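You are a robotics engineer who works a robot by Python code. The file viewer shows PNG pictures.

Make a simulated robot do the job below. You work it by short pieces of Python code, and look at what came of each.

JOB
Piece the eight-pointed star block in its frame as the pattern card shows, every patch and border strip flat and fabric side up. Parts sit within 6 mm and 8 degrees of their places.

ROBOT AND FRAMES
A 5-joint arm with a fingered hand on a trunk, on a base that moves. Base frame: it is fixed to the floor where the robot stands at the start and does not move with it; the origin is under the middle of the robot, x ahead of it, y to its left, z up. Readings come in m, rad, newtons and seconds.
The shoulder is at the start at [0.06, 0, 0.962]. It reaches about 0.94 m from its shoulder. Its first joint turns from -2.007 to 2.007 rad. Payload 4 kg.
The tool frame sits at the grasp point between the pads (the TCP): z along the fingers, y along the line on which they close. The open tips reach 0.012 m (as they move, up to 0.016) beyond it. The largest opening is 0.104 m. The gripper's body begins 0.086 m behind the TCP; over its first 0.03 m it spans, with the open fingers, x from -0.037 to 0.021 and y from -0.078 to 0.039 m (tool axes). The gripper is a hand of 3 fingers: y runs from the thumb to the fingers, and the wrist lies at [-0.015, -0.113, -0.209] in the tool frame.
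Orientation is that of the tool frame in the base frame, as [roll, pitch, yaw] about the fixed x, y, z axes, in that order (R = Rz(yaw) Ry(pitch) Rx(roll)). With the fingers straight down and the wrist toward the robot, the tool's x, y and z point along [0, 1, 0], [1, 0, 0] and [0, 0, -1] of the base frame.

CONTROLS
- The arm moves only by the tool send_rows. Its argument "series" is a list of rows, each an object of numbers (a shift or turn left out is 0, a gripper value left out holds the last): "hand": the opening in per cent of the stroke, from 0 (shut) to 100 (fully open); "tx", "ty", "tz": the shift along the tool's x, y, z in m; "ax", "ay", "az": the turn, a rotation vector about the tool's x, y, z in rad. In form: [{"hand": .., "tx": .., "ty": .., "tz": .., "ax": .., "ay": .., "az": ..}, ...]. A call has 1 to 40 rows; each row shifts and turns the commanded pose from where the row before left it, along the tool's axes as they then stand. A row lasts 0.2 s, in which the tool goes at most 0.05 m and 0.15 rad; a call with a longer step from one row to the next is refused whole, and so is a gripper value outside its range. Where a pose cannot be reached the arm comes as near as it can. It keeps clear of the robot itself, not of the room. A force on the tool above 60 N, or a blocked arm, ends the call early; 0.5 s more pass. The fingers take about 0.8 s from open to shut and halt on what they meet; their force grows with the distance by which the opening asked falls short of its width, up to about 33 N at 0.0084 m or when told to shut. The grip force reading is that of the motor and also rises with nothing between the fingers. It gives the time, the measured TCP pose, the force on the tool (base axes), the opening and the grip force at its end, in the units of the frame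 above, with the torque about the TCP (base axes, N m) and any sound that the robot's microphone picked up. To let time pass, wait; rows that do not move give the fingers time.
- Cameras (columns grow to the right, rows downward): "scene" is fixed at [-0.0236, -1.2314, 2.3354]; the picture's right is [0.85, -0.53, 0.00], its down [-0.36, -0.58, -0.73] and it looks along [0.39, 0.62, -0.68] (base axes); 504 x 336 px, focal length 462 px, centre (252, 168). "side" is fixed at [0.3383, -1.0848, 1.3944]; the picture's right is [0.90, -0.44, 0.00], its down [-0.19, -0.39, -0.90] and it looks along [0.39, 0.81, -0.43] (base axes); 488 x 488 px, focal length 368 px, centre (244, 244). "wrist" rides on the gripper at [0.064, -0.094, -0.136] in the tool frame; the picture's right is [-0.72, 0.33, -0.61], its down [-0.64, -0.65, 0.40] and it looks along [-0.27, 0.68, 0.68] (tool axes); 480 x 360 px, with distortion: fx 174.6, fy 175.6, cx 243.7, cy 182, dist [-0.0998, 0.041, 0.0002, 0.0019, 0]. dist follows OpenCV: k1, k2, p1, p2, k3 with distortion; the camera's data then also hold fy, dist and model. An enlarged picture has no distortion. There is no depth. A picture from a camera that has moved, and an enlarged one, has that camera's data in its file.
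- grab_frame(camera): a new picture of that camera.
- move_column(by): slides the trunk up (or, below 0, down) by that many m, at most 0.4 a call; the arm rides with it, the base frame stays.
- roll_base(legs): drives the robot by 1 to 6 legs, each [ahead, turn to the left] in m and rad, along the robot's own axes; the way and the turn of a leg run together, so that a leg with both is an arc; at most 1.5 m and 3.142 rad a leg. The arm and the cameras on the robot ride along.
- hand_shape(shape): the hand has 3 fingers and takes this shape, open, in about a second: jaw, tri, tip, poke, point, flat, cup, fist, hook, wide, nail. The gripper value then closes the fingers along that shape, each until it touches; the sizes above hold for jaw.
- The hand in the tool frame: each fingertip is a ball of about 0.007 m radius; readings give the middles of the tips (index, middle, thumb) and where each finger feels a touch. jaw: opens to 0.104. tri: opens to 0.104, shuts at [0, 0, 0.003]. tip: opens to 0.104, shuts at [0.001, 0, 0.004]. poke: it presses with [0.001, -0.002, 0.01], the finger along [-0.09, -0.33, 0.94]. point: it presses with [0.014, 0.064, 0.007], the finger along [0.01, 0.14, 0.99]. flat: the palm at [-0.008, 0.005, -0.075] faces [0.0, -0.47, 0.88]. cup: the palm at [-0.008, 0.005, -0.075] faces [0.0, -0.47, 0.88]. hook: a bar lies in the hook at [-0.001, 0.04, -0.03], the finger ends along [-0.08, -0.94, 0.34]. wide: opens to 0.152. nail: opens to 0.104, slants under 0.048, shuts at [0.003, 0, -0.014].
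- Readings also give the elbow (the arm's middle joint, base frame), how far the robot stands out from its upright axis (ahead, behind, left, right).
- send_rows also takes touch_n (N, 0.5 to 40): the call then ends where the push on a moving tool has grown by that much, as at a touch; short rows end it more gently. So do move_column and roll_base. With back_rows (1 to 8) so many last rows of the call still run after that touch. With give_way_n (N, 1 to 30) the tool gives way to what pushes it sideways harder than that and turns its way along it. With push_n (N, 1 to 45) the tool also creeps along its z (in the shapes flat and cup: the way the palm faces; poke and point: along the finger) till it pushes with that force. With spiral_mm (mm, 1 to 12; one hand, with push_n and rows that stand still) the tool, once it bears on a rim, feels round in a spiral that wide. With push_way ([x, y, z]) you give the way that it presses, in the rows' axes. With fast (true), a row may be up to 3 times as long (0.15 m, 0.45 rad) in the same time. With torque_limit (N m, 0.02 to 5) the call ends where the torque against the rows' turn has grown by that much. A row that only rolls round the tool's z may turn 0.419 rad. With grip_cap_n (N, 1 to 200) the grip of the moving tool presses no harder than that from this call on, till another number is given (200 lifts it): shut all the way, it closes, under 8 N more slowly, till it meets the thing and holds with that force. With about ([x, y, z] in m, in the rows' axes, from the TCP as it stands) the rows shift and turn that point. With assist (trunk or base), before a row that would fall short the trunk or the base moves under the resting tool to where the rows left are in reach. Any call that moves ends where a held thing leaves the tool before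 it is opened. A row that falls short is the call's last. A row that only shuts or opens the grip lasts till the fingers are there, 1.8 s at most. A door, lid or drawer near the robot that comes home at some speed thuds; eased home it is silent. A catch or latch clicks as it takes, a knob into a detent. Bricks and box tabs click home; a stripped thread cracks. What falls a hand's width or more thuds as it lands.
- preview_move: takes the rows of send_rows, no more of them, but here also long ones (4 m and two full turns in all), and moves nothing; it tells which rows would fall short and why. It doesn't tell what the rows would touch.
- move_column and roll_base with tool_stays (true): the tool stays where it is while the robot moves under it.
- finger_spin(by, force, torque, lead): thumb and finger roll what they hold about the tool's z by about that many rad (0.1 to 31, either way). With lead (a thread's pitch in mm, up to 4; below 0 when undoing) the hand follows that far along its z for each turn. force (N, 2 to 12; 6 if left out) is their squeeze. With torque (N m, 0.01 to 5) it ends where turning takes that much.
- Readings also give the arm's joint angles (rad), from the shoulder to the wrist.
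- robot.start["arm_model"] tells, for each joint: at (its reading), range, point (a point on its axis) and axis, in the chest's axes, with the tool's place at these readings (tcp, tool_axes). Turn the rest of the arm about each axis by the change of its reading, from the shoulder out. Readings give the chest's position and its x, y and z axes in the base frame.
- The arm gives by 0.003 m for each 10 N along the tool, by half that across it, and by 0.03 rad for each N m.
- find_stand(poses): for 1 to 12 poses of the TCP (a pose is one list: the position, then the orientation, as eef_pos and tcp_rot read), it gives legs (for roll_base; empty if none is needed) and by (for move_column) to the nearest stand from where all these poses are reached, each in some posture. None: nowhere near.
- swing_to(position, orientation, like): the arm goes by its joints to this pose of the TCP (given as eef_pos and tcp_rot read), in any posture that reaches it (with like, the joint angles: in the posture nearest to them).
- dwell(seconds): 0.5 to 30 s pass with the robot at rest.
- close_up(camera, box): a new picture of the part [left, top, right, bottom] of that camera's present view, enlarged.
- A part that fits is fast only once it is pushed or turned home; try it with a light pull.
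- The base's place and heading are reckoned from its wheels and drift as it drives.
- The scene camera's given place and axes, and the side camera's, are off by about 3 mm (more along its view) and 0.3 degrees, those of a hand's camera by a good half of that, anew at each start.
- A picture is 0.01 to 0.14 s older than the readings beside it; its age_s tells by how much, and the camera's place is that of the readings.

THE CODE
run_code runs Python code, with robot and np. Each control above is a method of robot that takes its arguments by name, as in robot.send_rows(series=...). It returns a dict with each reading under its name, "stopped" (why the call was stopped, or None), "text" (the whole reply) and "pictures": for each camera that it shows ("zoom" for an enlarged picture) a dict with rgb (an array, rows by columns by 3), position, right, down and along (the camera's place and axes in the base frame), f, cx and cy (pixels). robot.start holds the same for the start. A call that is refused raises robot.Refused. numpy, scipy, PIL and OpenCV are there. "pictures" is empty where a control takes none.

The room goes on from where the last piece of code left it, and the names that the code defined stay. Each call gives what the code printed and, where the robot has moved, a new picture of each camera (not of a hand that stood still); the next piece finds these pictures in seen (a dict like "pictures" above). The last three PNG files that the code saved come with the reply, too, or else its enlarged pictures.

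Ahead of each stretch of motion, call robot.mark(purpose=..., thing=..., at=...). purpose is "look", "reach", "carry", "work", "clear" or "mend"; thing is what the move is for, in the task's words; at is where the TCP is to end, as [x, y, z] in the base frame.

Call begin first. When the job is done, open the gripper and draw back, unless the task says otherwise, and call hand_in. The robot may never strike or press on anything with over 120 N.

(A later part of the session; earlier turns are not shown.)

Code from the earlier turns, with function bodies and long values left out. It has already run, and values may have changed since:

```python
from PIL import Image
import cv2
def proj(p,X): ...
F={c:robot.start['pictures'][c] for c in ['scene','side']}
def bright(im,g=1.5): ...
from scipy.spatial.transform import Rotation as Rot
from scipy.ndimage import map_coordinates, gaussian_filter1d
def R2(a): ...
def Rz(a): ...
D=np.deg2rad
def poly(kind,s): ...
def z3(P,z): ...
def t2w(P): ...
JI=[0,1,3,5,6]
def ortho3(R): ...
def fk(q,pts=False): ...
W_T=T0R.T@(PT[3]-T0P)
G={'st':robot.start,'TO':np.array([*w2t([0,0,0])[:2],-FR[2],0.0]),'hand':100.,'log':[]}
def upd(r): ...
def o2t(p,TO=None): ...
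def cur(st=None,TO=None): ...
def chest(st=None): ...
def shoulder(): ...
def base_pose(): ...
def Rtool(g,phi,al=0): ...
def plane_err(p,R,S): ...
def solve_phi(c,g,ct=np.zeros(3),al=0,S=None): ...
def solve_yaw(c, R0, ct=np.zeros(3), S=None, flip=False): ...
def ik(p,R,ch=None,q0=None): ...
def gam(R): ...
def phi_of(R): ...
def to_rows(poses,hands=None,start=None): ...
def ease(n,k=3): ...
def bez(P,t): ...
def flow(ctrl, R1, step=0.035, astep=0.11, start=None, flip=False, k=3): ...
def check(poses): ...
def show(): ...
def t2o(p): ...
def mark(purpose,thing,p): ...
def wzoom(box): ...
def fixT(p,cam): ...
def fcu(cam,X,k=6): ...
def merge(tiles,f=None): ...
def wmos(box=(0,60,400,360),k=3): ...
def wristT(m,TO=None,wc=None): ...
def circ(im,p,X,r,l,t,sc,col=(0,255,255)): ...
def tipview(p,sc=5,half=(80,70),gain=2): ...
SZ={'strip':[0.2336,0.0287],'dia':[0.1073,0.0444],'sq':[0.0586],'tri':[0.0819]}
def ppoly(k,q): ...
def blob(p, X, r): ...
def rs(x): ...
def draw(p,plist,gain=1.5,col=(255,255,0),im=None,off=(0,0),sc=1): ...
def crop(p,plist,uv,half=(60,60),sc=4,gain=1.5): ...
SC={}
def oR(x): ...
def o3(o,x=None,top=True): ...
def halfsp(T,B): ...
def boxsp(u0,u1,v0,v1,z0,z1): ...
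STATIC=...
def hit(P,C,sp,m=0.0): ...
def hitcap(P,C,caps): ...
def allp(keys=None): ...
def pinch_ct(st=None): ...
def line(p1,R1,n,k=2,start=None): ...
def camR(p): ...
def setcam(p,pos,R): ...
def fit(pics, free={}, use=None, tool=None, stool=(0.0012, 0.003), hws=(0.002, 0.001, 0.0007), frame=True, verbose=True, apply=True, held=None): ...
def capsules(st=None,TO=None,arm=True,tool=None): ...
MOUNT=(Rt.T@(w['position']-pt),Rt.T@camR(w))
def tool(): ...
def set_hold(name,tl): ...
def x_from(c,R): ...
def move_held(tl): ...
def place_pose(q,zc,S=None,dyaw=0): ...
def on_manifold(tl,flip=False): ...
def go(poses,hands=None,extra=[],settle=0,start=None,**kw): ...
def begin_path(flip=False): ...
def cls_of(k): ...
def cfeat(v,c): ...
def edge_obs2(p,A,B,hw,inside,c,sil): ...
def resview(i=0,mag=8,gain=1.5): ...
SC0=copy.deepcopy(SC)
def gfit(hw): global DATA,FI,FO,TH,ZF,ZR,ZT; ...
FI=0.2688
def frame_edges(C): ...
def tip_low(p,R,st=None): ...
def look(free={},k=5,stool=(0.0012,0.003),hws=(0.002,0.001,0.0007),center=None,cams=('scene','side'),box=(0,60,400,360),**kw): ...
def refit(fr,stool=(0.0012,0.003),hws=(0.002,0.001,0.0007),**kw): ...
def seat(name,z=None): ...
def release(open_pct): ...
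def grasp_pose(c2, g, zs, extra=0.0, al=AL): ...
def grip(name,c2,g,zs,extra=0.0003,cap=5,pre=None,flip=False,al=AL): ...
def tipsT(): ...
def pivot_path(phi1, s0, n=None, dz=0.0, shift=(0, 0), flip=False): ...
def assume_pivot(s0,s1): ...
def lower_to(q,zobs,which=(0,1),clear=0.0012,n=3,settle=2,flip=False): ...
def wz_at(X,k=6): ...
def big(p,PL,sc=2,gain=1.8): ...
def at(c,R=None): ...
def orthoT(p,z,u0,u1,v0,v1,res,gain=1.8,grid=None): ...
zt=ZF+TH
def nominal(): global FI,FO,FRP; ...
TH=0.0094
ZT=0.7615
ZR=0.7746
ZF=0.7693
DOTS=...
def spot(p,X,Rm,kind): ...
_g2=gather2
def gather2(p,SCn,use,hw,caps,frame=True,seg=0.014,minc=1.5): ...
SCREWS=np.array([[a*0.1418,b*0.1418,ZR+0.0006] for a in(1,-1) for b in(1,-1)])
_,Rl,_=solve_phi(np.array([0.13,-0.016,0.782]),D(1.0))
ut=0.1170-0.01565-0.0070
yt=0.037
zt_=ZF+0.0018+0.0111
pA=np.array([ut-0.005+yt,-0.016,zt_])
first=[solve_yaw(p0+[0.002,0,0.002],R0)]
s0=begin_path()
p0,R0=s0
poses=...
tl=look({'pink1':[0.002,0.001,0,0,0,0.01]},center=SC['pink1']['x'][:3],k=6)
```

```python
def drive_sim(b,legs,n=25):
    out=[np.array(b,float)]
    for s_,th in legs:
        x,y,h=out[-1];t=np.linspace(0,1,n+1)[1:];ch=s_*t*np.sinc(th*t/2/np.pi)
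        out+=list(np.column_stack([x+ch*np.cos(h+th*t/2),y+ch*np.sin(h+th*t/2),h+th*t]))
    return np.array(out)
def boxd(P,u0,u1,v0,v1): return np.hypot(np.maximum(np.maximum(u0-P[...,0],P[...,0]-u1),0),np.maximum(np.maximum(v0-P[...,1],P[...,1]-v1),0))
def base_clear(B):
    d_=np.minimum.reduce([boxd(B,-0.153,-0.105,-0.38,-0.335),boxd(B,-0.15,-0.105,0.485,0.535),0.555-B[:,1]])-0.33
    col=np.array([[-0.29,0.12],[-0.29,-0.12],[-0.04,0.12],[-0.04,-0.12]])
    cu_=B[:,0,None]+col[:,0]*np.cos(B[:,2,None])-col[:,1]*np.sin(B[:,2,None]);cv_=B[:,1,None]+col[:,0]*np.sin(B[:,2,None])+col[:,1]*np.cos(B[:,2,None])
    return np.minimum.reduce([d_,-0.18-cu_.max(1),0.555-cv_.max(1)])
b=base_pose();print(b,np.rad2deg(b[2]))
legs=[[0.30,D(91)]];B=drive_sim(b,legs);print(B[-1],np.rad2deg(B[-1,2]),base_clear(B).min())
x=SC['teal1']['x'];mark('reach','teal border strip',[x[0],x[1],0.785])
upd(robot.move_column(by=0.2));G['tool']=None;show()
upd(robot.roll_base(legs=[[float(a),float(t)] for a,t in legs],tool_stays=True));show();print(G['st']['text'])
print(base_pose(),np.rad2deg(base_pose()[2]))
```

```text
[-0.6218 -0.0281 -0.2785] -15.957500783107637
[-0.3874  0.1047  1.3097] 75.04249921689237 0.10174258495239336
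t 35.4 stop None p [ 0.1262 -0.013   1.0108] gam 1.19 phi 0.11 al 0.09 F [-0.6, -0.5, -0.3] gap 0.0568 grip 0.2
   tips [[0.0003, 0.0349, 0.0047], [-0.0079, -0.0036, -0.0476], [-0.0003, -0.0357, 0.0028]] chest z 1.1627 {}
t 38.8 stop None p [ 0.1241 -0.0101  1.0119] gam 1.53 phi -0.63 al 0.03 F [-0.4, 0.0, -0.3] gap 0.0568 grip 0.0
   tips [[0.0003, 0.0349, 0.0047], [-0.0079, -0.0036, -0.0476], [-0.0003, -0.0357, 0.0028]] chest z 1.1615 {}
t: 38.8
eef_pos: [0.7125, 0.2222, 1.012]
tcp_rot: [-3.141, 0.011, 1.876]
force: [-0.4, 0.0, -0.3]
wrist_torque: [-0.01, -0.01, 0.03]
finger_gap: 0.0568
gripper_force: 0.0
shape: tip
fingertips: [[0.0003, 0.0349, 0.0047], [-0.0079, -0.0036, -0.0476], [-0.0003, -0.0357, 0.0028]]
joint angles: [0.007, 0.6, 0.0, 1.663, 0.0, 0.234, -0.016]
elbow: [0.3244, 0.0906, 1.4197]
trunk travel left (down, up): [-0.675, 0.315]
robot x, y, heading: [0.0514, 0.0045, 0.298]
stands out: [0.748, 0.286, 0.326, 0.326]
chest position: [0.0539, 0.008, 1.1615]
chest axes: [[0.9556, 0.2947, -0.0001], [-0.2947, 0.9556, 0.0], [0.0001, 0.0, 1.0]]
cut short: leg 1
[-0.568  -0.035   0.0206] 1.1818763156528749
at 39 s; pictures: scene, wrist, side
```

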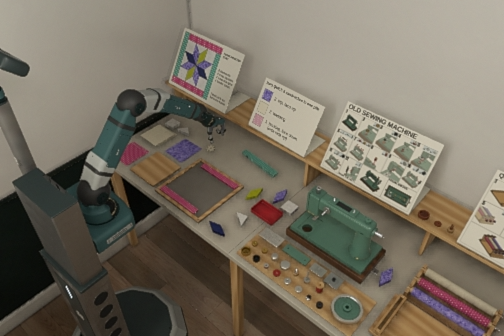

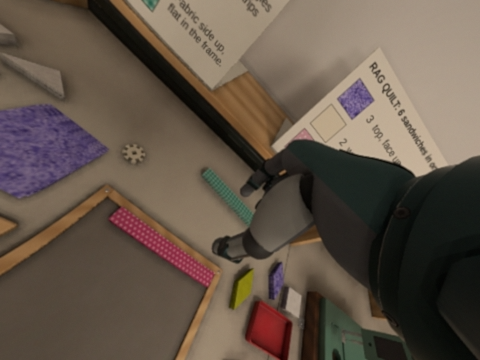

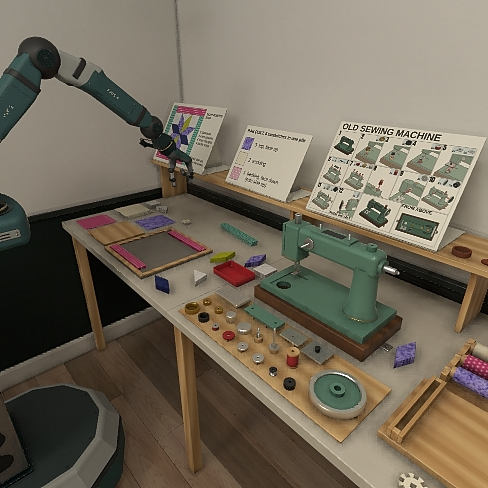

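```python
def arm_pts(q,B,zc,extra=[]):
    p,R,J=fk(q,True);L=np.array([p,p+R@[0,0.045,-0.08],p+R@[0.064,-0.094,-0.136],J[3],J[2],(J[3]+J[2])/2]+[p+R@e for e in extra])
    return np.array([L@Rz(b[2]).T+[b[0],b[1],zc] for b in B])
def box3(P,u0,u1,v0,v1,z0,z1): return np.hypot(boxd(P,u0,u1,v0,v1),np.maximum(np.maximum(z0-P[...,2],P[...,2]-z1),0))
def room_clear(P):
    return np.minimum.reduce([0.57-P[...,1],box3(P,0.303,0.6,-2,0.6,0.96,1.3),box3(P,0.09,0.19,-0.858,-0.515,0.8,1.035),box3(P,0.06,0.245,-0.85,-0.477,0.7,0.822),box3(P,-0.16,0.04,-0.9,-0.38,0.7,0.835),box3(P,0.345,0.6,-0.37,-0.345,0.7,1),box3(P,-0.17,0.3,-1.5,-0.99,0.7,0.86)])
def qnow(): return np.array(G['st']['joint angles'])[JI]
def jpath(q1,q0=None,step=0.04,astep=0.125,k=3):
    cp,cR=chest();q0=ik(*G['start'])[0] if q0 is None else q0
    def P(q): p,R=fk(q);return cp+cR@p,cR@R
    p0,R0=P(q0);dp=G['start'][0]-p0;dR=G['start'][1]@R0.T
    for n in range(1,41):
        poses=[(lambda a:(a[0]+dp,dR@a[1]))(P(q0+(q1-q0)*f)) for f in ease(n,k)];rows=to_rows(poses,start=G['start'])
        if max(np.linalg.norm([r['tx'],r['ty'],r['tz']]) for r in rows)<=step and max(np.linalg.norm([r['ax'],r['ay'],r['az']]) for r in rows)<=astep: break
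    return poses
def q_for(p,R,B,zc=None):
    zc=chest()[0][2] if zc is None else zc
    return ik(p,R,(np.array([B[0],B[1],zc]),Rz(B[2])))
def S_of(B): return np.array([B[0]+0.06*np.cos(B[2]),B[1]+0.06*np.sin(B[2]),chest()[0][2]])
b=base_pose();legs=[[0.250,D(73.8)]];B=drive_sim(b,legs);print(B[-1],np.rad2deg(B[-1,2]),base_clear(B).min())
pe,Re,_=solve_phi(np.array([0.13,0.10,0.90]),D(-3),S=S_of(B[-1]));qe=q_for(pe,Re,B[-1]);print(qe)
print('clear',room_clear(arm_pts(qe[0],B,chest()[0][2])).min())
begin_path();poses=jpath(qe[0],step=0.048,astep=0.14);check(poses);print(room_clear(np.array([q[0] for q in poses])).min())
go(poses,[max(44,55-i) for i in range(len(poses))])
upd(robot.roll_base(legs=[[float(a),float(t)] for a,t in legs]));show();print(G['st']['text'][-200:]);print(base_pose(),np.rad2deg(base_pose()[2]))
m=wmos();G['pics']=[m];w=setcam(m,cur()[0]+cur()[1]@MOUNT[0],cur()[1]@MOUNT[1]);Image.fromarray(draw(w,allp())).save('a.png')
```

```text
[-0.3845  0.1088  1.3087] 74.98187631565288 0.09898561756250279
(array([ 1.4624,  0.5888,  2.159 , -0.2559, -0.1271]), (np.float64(5.9186229496026145e-05), 3.631270544996885e-05), np.float64(0.393577594306135), True)
clear 0.06495379980715232
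n 22 bad [] q_end [ 1.4624  0.5891  2.1589 -0.2562 -0.1272] wrist dist 0.394 0.521
0.09727759245018168
t 43.6 stop None p [-0.4346 -0.5293  0.9003] gam -76.96 phi -4.35 al -0.09 F [-0.1, -1.2, -0.6] gap 0.045 grip 0.0
   tips [[-0.0003, 0.0304, 0.0037], [-0.0086, -0.0033, -0.0475], [-0.0004, -0.0309, 0.0024]] chest z 1.1615 {}
   err mm [-1.7   2.25  0.44] deg [-0.08 -0.08 -0.15]
t 47.2 stop None p [0.1252 0.1155 0.9   ] gam -1.32 phi -4.35 al -0.21 F [-0.3, 0.7, -0.1] gap 0.045 grip 0.1
   tips [[-0.0003, 0.0304, 0.0037], [-0.0086, -0.0033, -0.0475], [-0.0004, -0.0309, 0.0024]] chest z 1.1614 {}
g: [0.1887, 0.1998, 1.616]
stands out: [0.286, 0.286, 0.326, 0.548]
chest position: [0.1861, 0.1959, 1.1614]
chest axes: [[-0.0468, 0.9989, 0.0006], [-0.9989, -0.0468, 0.0001], [0.0002, -0.0006, 1.0]]
[-0.3892  0.1093  1.3391] 76.72493122540897
at 47 s; pictures: scene, wrist, side, a.png
```

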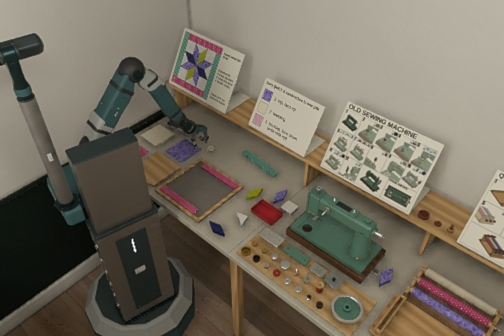

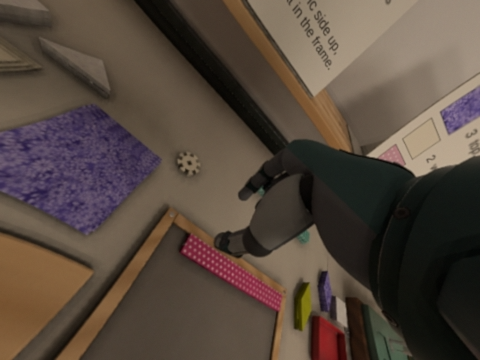

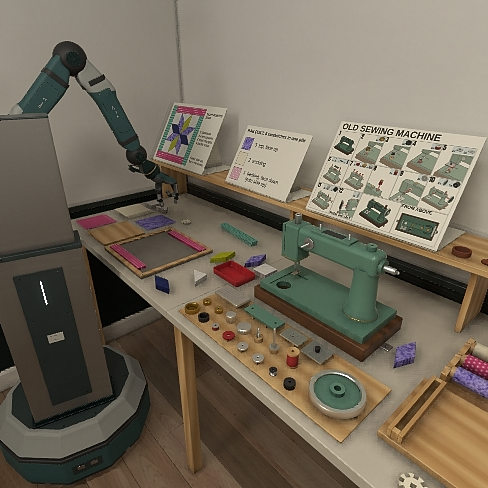

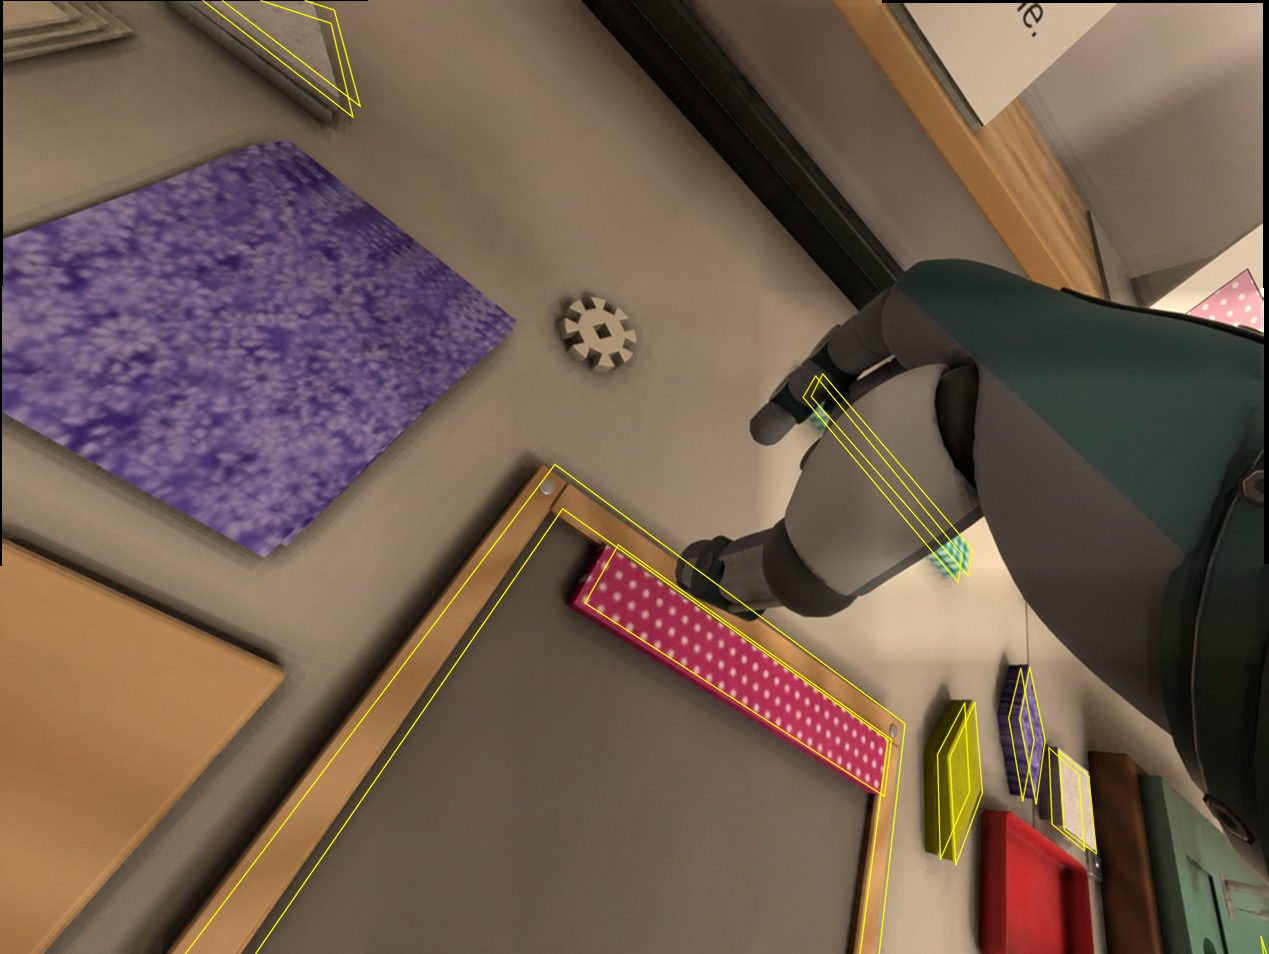

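```python
def inpoly(P,poly_,m_=0.0):
    ok=np.ones(len(P),bool)
    for i in range(len(poly_)):
        a,b=poly_[i,:2],poly_[(i+1)%len(poly_),:2];t=(b-a)/np.linalg.norm(b-a);ok&=((P[:,:2]-a)@[-t[1],t[0]])>m_
    return ok
def coarse(m,rng=0.024,ryaw=2.5):
    p0,R0=cur();w=setcam(m,p0+R0@MOUNT[0],R0@MOUNT[1]);groups=[]
    g=np.arange(-0.149,0.15,0.003);P=np.array(np.meshgrid(g,g)).reshape(2,-1).T;P=P[abs(P).max(1)>FI/2];groups.append(('wood',z3(P,ZR)))
    for k,o in SC.items():
        c=cls_of(k)
        if c=='white' or k==G.get('held') or not o['ok']: continue
        T=o3(o);gx=np.arange(T[:,0].min(),T[:,0].max(),0.003);gy=np.arange(T[:,1].min(),T[:,1].max(),0.003);P=np.array(np.meshgrid(gx,gy)).reshape(2,-1).T;P=P[inpoly(P,T)]
        groups+=[(c,z3(P,T[0,2])),(c,z3(P,T[0,2]-TH))]
    caps=capsules(arm=False);H,W=m['rgb'].shape[:2];maps={};GG=[]
    for c,P in groups:
        P=P[((P-w['position'])@w['along']>0.04)&~hitcap(P,w['position'],caps)]
        if G.get('held'): o=SC[G['held']];P=P[~hit(P,w['position'],halfsp(o3(o),o3(o,top=False)),0.004)]
        uv=proj(w,P);P=P[(uv[:,0]>25)&(uv[:,0]<W-25)&(uv[:,1]>25)&(uv[:,1]<H-25)]
        if len(P)<5: continue
        if c not in maps: maps[c]=cv2.GaussianBlur(cfeat(cv2.GaussianBlur(m['rgb'],(0,0),1.5),c),(0,0),2)
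        GG.append((c,P))
    def tl_of(d_): return p0+[d_[0],d_[1],0],Rz(d_[2])@R0
    def score(d_):
        p,R=tl_of(d_);w=setcam(m,p+R@MOUNT[0],R@MOUNT[1]);s=0
        for c,P in GG:
            uv=proj(w,P)-0.5;s+=map_coordinates(maps[c],[uv[:,1],uv[:,0]],order=1,mode='nearest').sum()
        return s
    cands=[(a,b,D(y)) for a in np.arange(-rng,rng+1e-6,0.004) for b in np.arange(-rng,rng+1e-6,0.004) for y in np.arange(-ryaw,ryaw+0.01,ryaw/3)]
    sc=[score(c) for c in cands];best=np.array(cands[int(np.argmax(sc))])
    from scipy.optimize import minimize
    r=minimize(lambda x:-score(x*[1e-3,1e-3,D(0.3)]),best/[1e-3,1e-3,D(0.3)],method='Powell',options={'xtol':0.1,'maxfev':300});d_=r.x*[1e-3,1e-3,D(0.3)]
    print('coarse',np.round(d_*[1e3,1e3,57.3],2),'score',round(-r.fun/sum(len(P) for c,P in GG),2));return tl_of(d_)
def set_TO(tl,wgt=1.0):
    p0,R0=cur();dy=Rot.from_matrix(tl[1]@R0.T).as_rotvec()[2]*wgt;dp=(tl[0]-p0)*wgt;TO=G['TO']
    TO[:2]=R2(dy)@(TO[:2]-p0[:2])+p0[:2]+dp[:2];TO[2]+=dy
def reloc(m=None,free={},**kw):
    m=m or wmos();tl=coarse(m,**kw);set_TO(tl);move_held(cur());hd=G.get('held')
    use=[k for k in SC if SC[k]['ok'] and k!=hd]
    xs,tl=fit([m],free=free,use=use,stool=(0.003,0.003,0.001,0.002,0.002,0.01));set_TO(tl);G['tool']=tl;move_held(tl);G['pics']=[m]
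    Image.fromarray(resview(0)).save('a.png');b=base_pose();print('base',b[:2],np.rad2deg(b[2]),'S',shoulder());return tl
tl=reloc(m)
x=SC['teal1']['x'];p1,R1,ph=grasp_pose(x[:2],x[5]-np.pi/2,ZT+TH,0.002);print(p1,np.rad2deg(ph),ik(p1,R1))
def hand_clear(p,R,st=None):
    C=capsules(tool=(p,R),arm=False);q=ik(p,R)[0];cp,cR=chest();J=fk(q,True)[2]@cR.T+cp
    C+=[(J[3],J[2],0.055),(J[3],J[3],0.055),(R@[0.064,-0.098,-0.137]+p,R@[0,-0.065,-0.14]+p,0.02)]
    return min((room_clear(a+(b-a)*np.linspace(0,1,8)[:,None])-r).min() for a,b,r in C)
s0=begin_path();poses=flow([[0.2,0.0,0.83],p1+[-0.01,0,0.035],p1],R1,step=0.03,start=s0);check(poses)
for q in poses: print(q[0],round(hand_clear(*q),3),np.round(tip_low(*q),3))
```

```text
coarse [ 3.01 -3.97 -0.41] score 0.93
obs [186] med res 0.30
   tool [128.63 110.51 900.08] moved [ 0.4  -1.07  0.08  0.17  0.2  -0.09] sd [0.19 0.1  0.19 0.03 0.07 0.02]
base [-0.3858  0.1088] 76.22680745540313 S [-0.3714  0.167   1.1614]
[ 0.324  -0.0952  0.7845] -11.814635268087342 (array([ 1.6947,  1.3378,  0.9706,  0.1595, -0.335 ]), (np.float64(9.667056672123645e-05), 0.00027647052903645295), np.float64(0.6487620405781725), True)
n 13 bad [] q_end [ 1.6947  1.3378  0.9706  0.1595 -0.335 ] wrist dist 0.399 0.649
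[0.1332 0.1035 0.8957] 0.115 [0.885 0.885]
[0.1428 0.0896 0.8874] 0.107 [0.877 0.877]
[0.158  0.0687 0.8758] 0.097 [0.865 0.866]
[0.1742 0.0481 0.8652] 0.086 [0.855 0.855]
[0.1913 0.0277 0.8555] 0.074 [0.845 0.845]
[0.2092 0.0077 0.8466] 0.061 [0.836 0.836]
[ 0.2277 -0.012   0.8382] 0.046 [0.828 0.828]
[ 0.2468 -0.0313  0.8302] 0.034 [0.82 0.82]
[ 0.2665 -0.05    0.8222] 0.027 [0.812 0.812]
[ 0.2866 -0.068   0.8137] 0.022 [0.803 0.803]
[ 0.3069 -0.0845  0.8031] 0.015 [0.793 0.793]
[ 0.3197 -0.0934  0.7926] 0.009 [0.782 0.782]
[ 0.324  -0.0952  0.7845] 0.01 [0.774 0.774]
at 47 s; pictures: a.png
```

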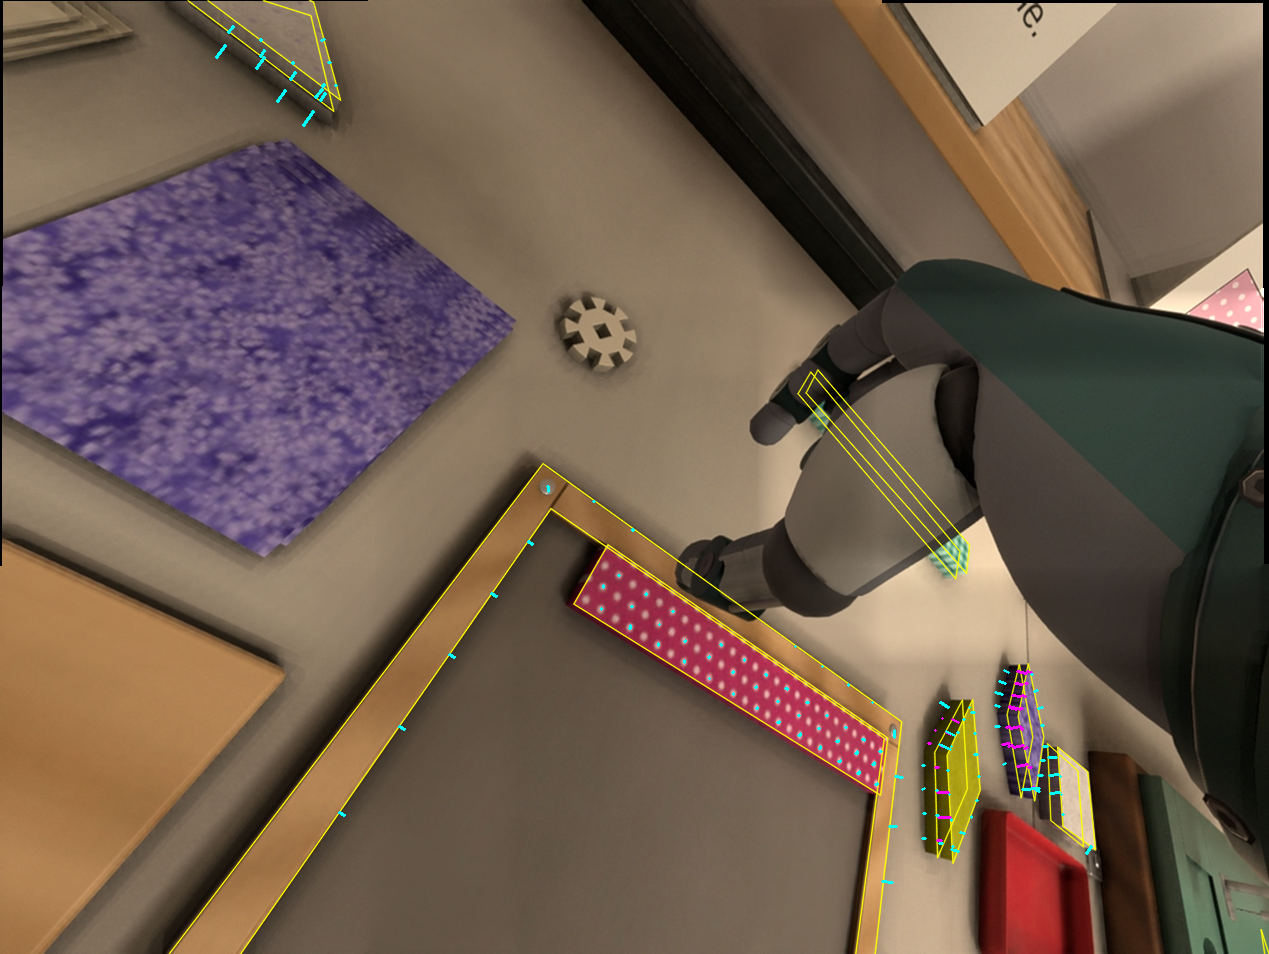

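```python
SH=[np.array([[0.303,0.5,0.981],[0.303,-0.5,0.981],[0.303,-0.5,0.962],[0.303,0.5,0.962]])]
a=fcu('side',[0.303,0.0,0.97],6);b=fcu('scene',[0.303,0.0,0.97],6)
Image.fromarray(np.hstack([crop(a,SH,(244,244),(130,110),3),crop(b,SH,(252,168),(130,110),3)])).save('a.png')
Image.fromarray(crop(G['cams'][0],SH,(950,150),(200,150),3)).save('b.png')
p,R=tool();c=fcu('side',p+R@[0,-0.05,-0.11],5);im=big(c,[],2,2.2)
for a_,b_,r in capsules(tool=(p,R),arm=False)[6:8]+[(p+R@W_T,p+R@W_T,0.055)]:
    for t in np.linspace(0,1,4): circ(im,c,a_+(b_-a_)*t,r,0,0,2)
Image.fromarray(im).save('c.png')
```

```text
at 47 s; pictures: a.png, b.png, c.png
```

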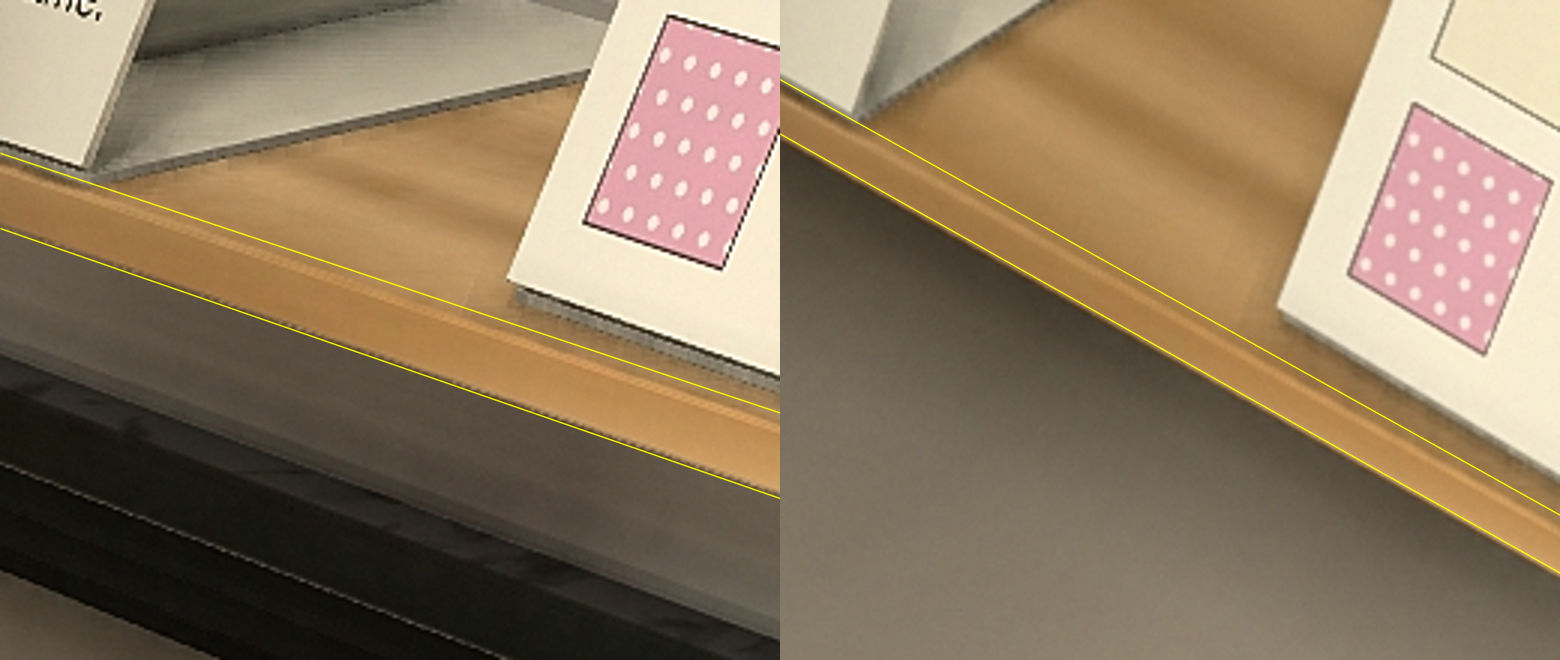

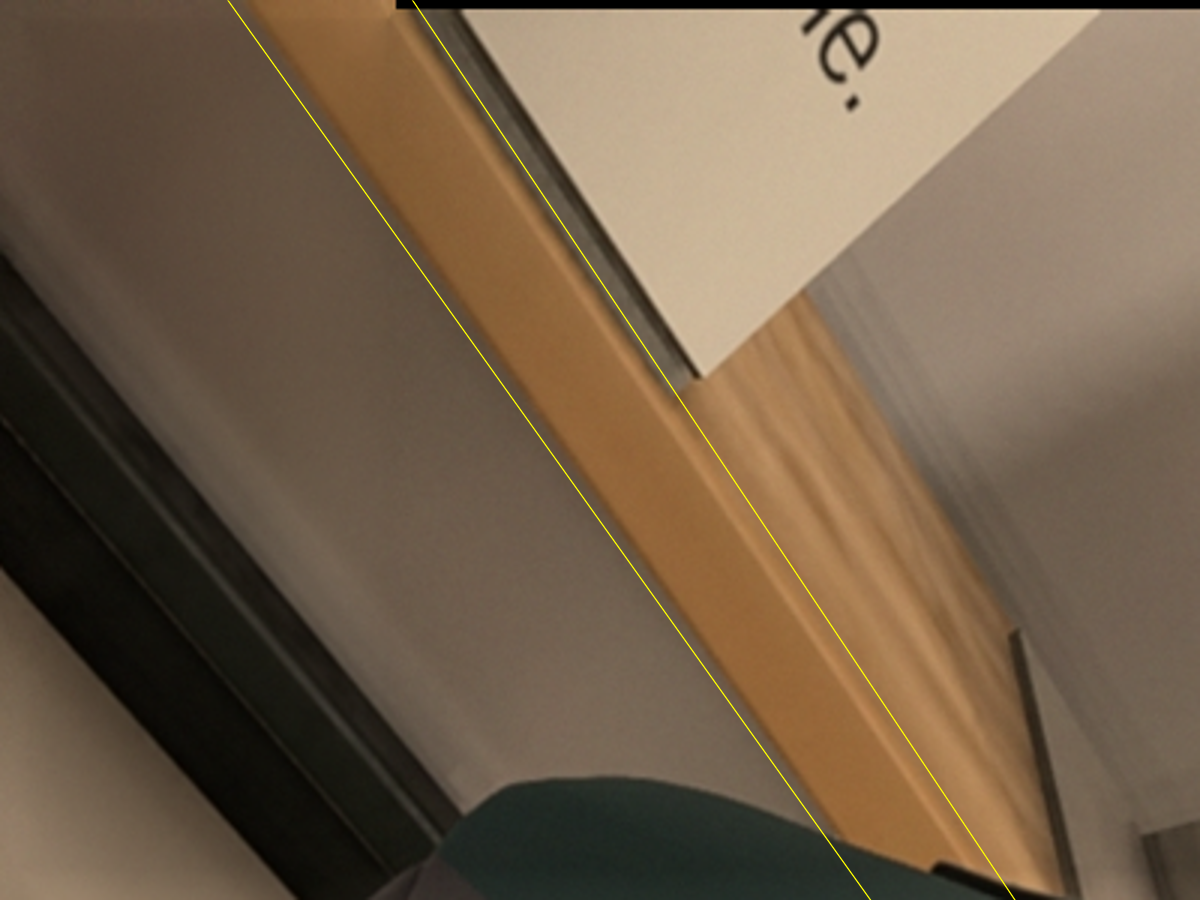

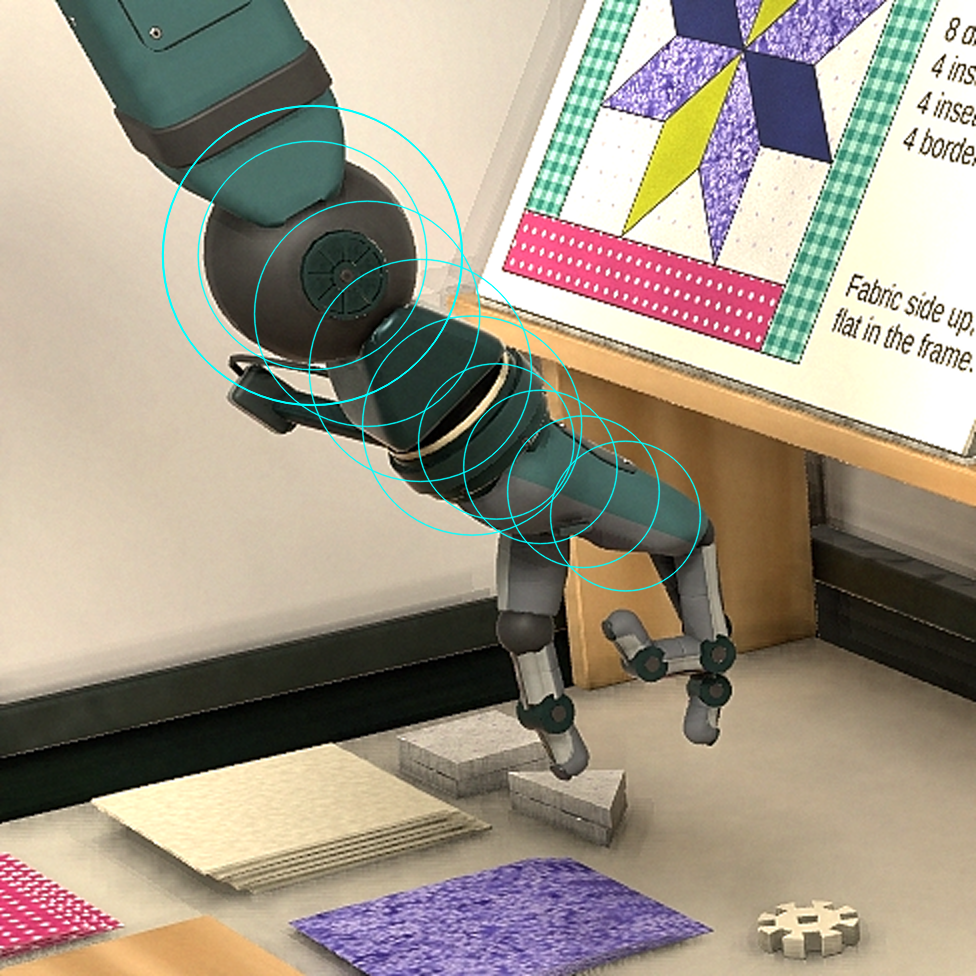

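```python
G['thing']='teal border strip'
p1,R1,ph=grasp_pose(x[:2],x[5]-np.pi/2,ZT+TH,0.001)
s0=begin_path();poses=flow([[0.2,0.0,0.82],p1+[-0.004,0,0.034],p1],R1,step=0.028,start=s0);check(poses)
mark('reach',G['thing'],p1)
go(poses,settle=1)
tl=look({'teal1':[0.002,0.002,0,0,0,0.01]},center=SC['teal1']['x'][:3],k=6);print('aim',p1*1e3,tip_low(*tl))
zt1=ZT+2*TH;c=G['pics'][2];e=G['pics'][1]
def orthoP(p,name,ends=(-1,1),half=0.03,res=0.0001,gain=1.8):
    o=SC[name];R=oR(o['x']);out=[]
    for sgn in ends:
        g=np.arange(-half,half,res)+res/2;gx,gy=np.meshgrid(g+sgn*0.105,-g);P=z3(np.column_stack([gx.ravel(),gy.ravel()]),TH/2)@R.T+o['x'][:3]
        uv=proj(p,P)-0.5;im=bright(cv2.remap(p['rgb'],uv[:,0].reshape(gx.shape).astype(np.float32),uv[:,1].reshape(gx.shape).astype(np.float32),cv2.INTER_CUBIC),gain)
        Q=poly(o['kind'],SZ[o['kind']]);Q=np.column_stack([(Q[:,0]-sgn*0.105+half)/res,(half-Q[:,1])/res])-0.5
        cv2.polylines(im,[np.round(Q*16).astype(np.int32)],True,(255,255,0),1,cv2.LINE_AA,4);out.append(im)
    return np.hstack(out)
Image.fromarray(np.vstack([orthoP(p_,'teal1',half=0.024,res=0.00012) for p_ in(G['cams'][0],e,c)])).save('c.png')
```

```text
n 14 bad [] q_end [ 1.6947  1.3403  0.9686  0.159  -0.335 ] wrist dist 0.399 0.649
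t 50.7 stop None p [ 0.3252 -0.0954  0.786 ] gam -5.48 phi -11.97 al -0.09 F [0.4, -0.8, -0.1] gap 0.045 grip 0.2
   tips [[-0.0003, 0.0304, 0.0037], [-0.0086, -0.0033, -0.0475], [-0.0004, -0.0309, 0.0024]] chest z 1.1614 {}
   err mm [ 1.21 -0.24  2.46] deg [-0.17 -0.07  0.18]
obs [37, 22, 23] med res 0.51
   teal1 [323.23 -96.81 775.6    0.     0.    84.44] moved [-0.84 -0.92  0.    0.    0.    0.1 ] sd [0.14 0.65 0.   0.   0.   0.11] n [20, 22, 23]
   tool [324.61 -93.93 786.15] moved [-0.63  1.49  0.15  0.22 -0.07 -0.05] sd [0.29 0.69 0.32 0.12 0.16 0.12]
aim [324.0381 -95.179  783.5379] (np.float64(0.7756628727578827), np.float64(0.7759051193487168))
at 51 s; pictures: scene, wrist, side, a.png, b.png, c.png
```

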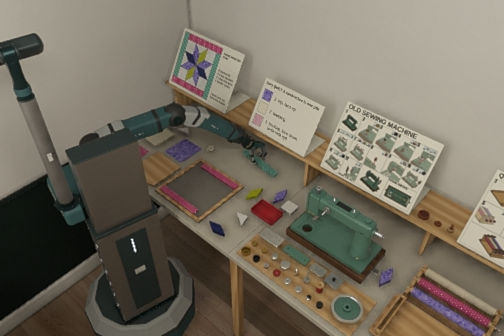

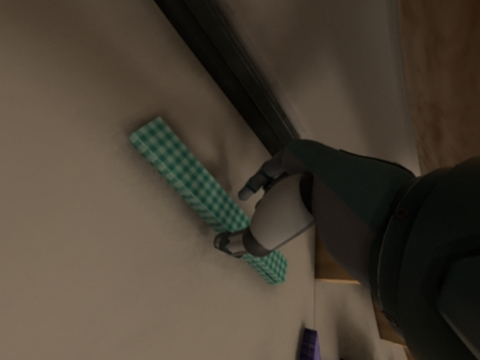

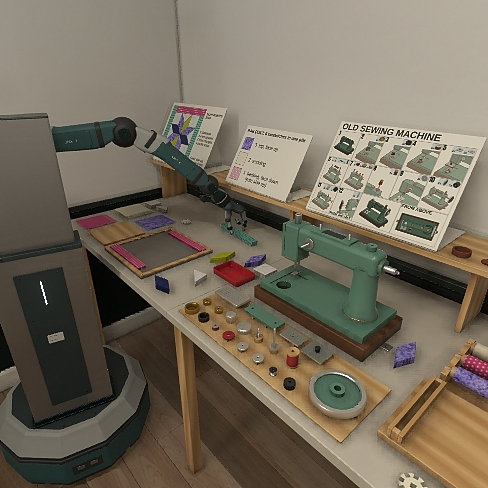

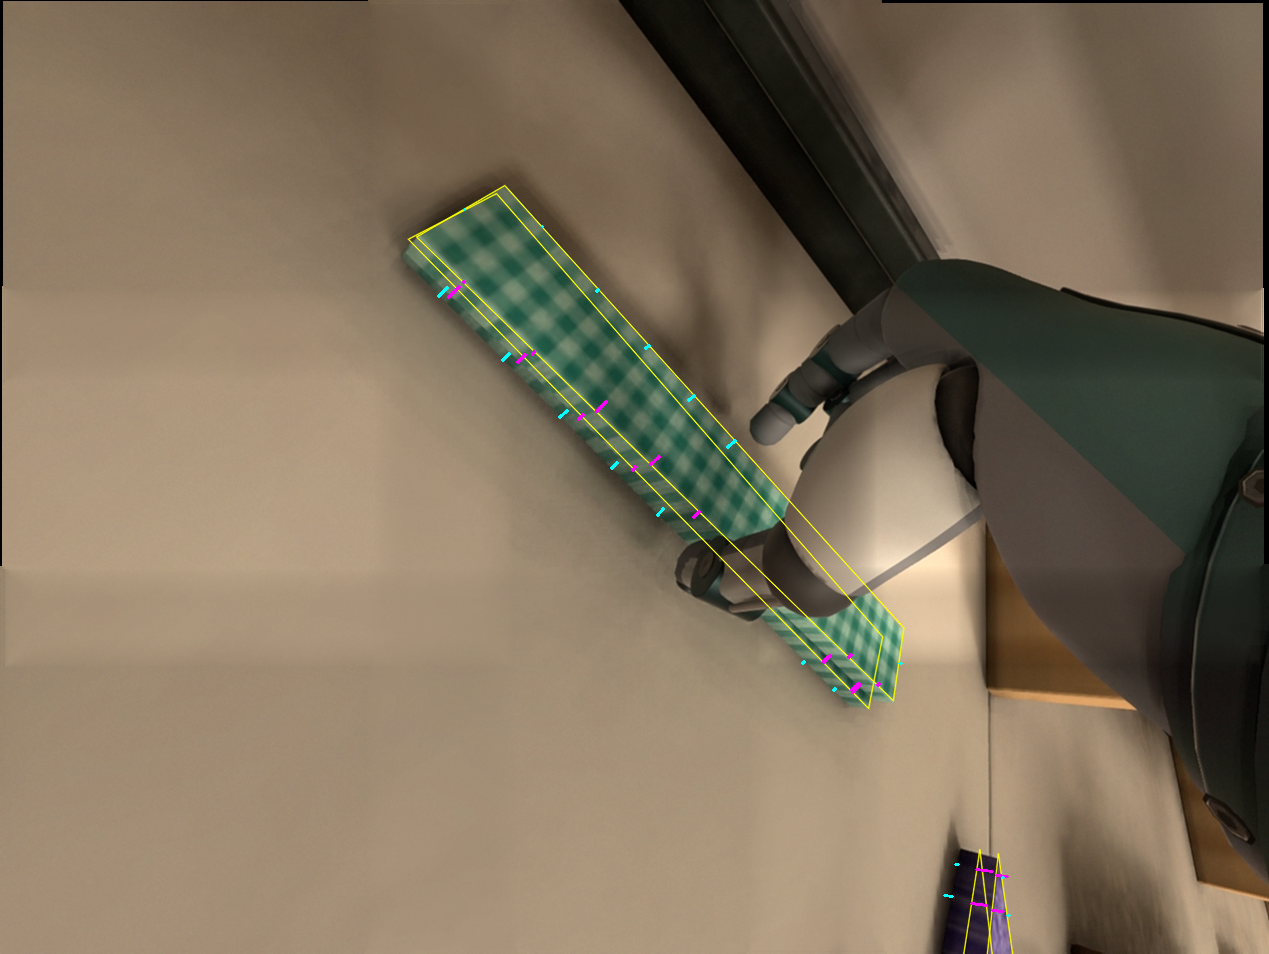

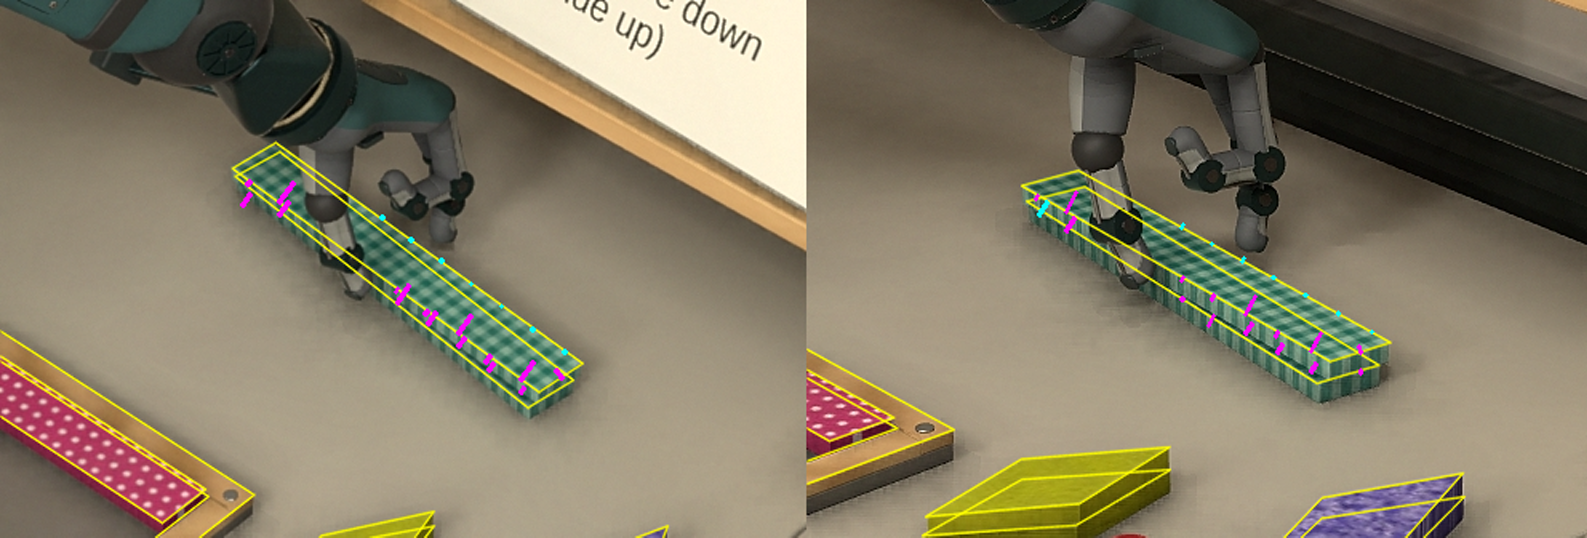

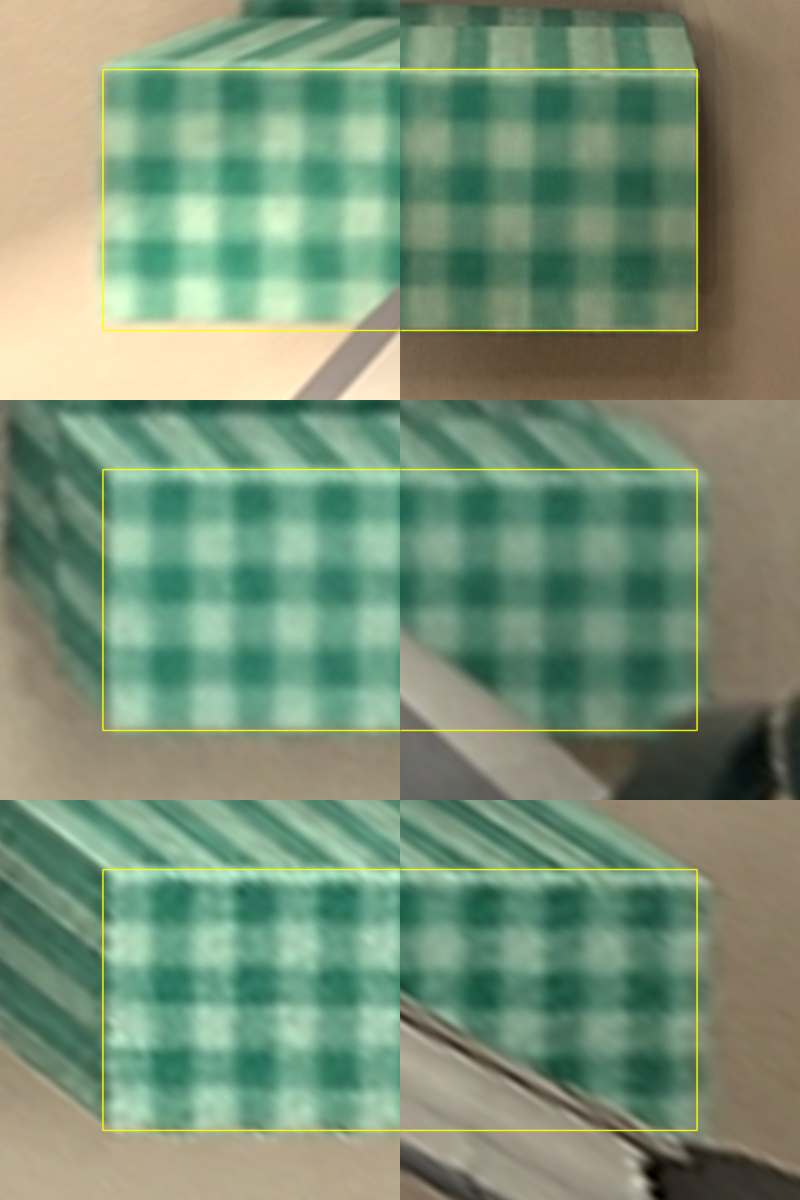

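```python
CHK=np.array([[-0.10985+0.009953*k,y,TH/2] for y in(-0.0081,0.00185) for k in range(0,23,1)])
def spot(p,X,Rm,kind):
    r={'dot':0.0038,'chk':0.0042,'screw':0.0062}[kind];g=np.linspace(-r,r,25);gx,gy=np.meshgrid(g,g);c=X.copy()
    for it in range(4):
        P=c+gx.ravel()[:,None]*Rm[:,0]+gy.ravel()[:,None]*Rm[:,1];uv=proj(p,P)-0.5;H,W=p['rgb'].shape[:2]
        if uv.min()<4 or uv[:,0].max()>W-5 or uv[:,1].max()>H-5: return None
        v=cv2.remap(p['rgb'],uv[:,0].reshape(25,25).astype(np.float32),uv[:,1].reshape(25,25).astype(np.float32),cv2.INTER_LINEAR).astype(float)
        rr=np.hypot(gx,gy);f={'dot':lambda:v[...,1],'chk':lambda:-v[...,0],'screw':lambda:-(v[...,0]-v[...,2])/(v.sum(2)+5)}[kind]()
        lo=np.median(f[(rr>0.85*r)&(rr<1.1*r)]);hi=np.percentile(f[rr<0.6*r],60 if kind=='screw' else 85)
        if hi-lo<(0.08 if kind=='screw' else 9): return None
        w=np.clip(((f-lo)/(hi-lo)-0.3)/0.4,0,1)*(rr<r);d_=np.array([(w*gx).sum(),(w*gy).sum()])/w.sum();c=c+Rm[:,:2]@d_
    if np.linalg.norm(d_)>0.0002 or np.linalg.norm(c-X)>0.004: return None
    return proj(p,c)[0]
def gather2(p,SCn,use,hw,caps,frame=True,seg=0.014,minc=1.5):
    obs=_g2(p,SCn,[k for k in use if SCn[k]['kind']!='strip'],hw,caps,frame,seg,minc);C=p['position'];cand=[]
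    for k in use:
        if SCn[k]['kind']=='strip':
            Ro=oR(SCn[k]['x']);L,kd=(DOTS,'dot') if k.startswith('pink') else (CHK,'chk');cand+=[(k,l,Ro@l+SCn[k]['x'][:3],Ro,kd) for l in L]
    if frame: cand+=[(None,l,l,np.eye(3),'screw') for l in SCREWS]
    if cand:
        P=np.array([c[2] for c in cand]);own=np.array([str(c[0]) for c in cand]);bad=hitcap(P,C,[(a,b,r+0.003) for a,b,r in caps])|((P-C)@p['along']<0.03)
        for k,o in SCn.items(): bad|=hit(P+[0,0,0.004],C,halfsp(o3(o),o3(o,top=False)),0.003)&(own!=k)
        for sp in STATIC[4:]: bad|=hit(P,C,sp)
        for c,bd in zip(cand,bad):
            v=C-c[2];dist=np.linalg.norm(v)
            if bd or 0.004*p['f']/dist*(v@c[3][:,2])/dist<2.0: continue
            u=spot(p,c[2],c[3],c[4])
            if u is not None: obs+=[(c[0],c[1],u,np.array(n),0.8 if c[4]!='screw' else 1.0) for n in([1.,0],[0,1.])]
    return obs
SC['teal1']['x'][:2]+=[0.0007,0.0011]
tl=refit({'teal1':[0.002,0.002,0.001,0,0,0.01]})
x=SC['teal1']['x'].copy()
grip('teal1',x[:2],x[5]-np.pi/2,ZT+TH,extra=-0.0012,pre=38,cap=4)
tl=look({'teal1':[0.002,0.002,0.0005,0.003,0.003,0.02]},k=6);print(tip_low(*tl),G['inhand'][0])
```

```text
obs [66, 60, 64] med res 0.12
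   teal1 [323.51 -95.66 775.8    0.     0.    84.25] moved [-0.42  0.05  0.2   0.    0.   -0.19] sd [0.16 0.16 0.14 0.   0.   0.06] n [58, 60, 64]
   tool [325.69 -93.   785.88] moved [ 0.45  2.42 -0.12  0.16 -0.06  0.04] sd [0.22 0.18 0.22 0.08 0.15 0.09]
t 52.5 stop None p [ 0.3227 -0.0974  0.7798] gam -5.60 phi -12.09 al -0.09 F [0.4, 0.3, 0.9] gap 0.0278 grip 4.3
   tips [[0.0002, 0.0204, 0.0038], [-0.0091, -0.0041, -0.0523], [-0.0001, -0.0215, 0.0027]] chest z 1.1614 {'touch': [[0.0, 0.0152, 0.0037], None, [0.0005, -0.016, 0.0029]]}
   err mm [-0.8  -2.42 -1.54] deg [-0.32 -0.06  0.16]
aim [323.4816 -94.9535 781.3383]
obs [67, 56, 66] med res 0.14
   teal1 [322.09 -95.18 776.06   0.05  -0.03  84.93] moved [-1.42  0.48  0.25  0.05 -0.03  0.68] sd [0.16 0.16 0.14 0.16 0.05 0.06] n [58, 56, 66]
   tool [323.03 -95.66 780.73] moved [ 0.34  1.71  0.93  0.12 -0.04  0.02] sd [0.21 0.17 0.21 0.08 0.16 0.09]
(np.float64(0.770015877272632), np.float64(0.7701687944908686)) [ 0.0014 -0.001   0.0045]
at 52 s; pictures: scene, wrist, side, a.png, b.png
```

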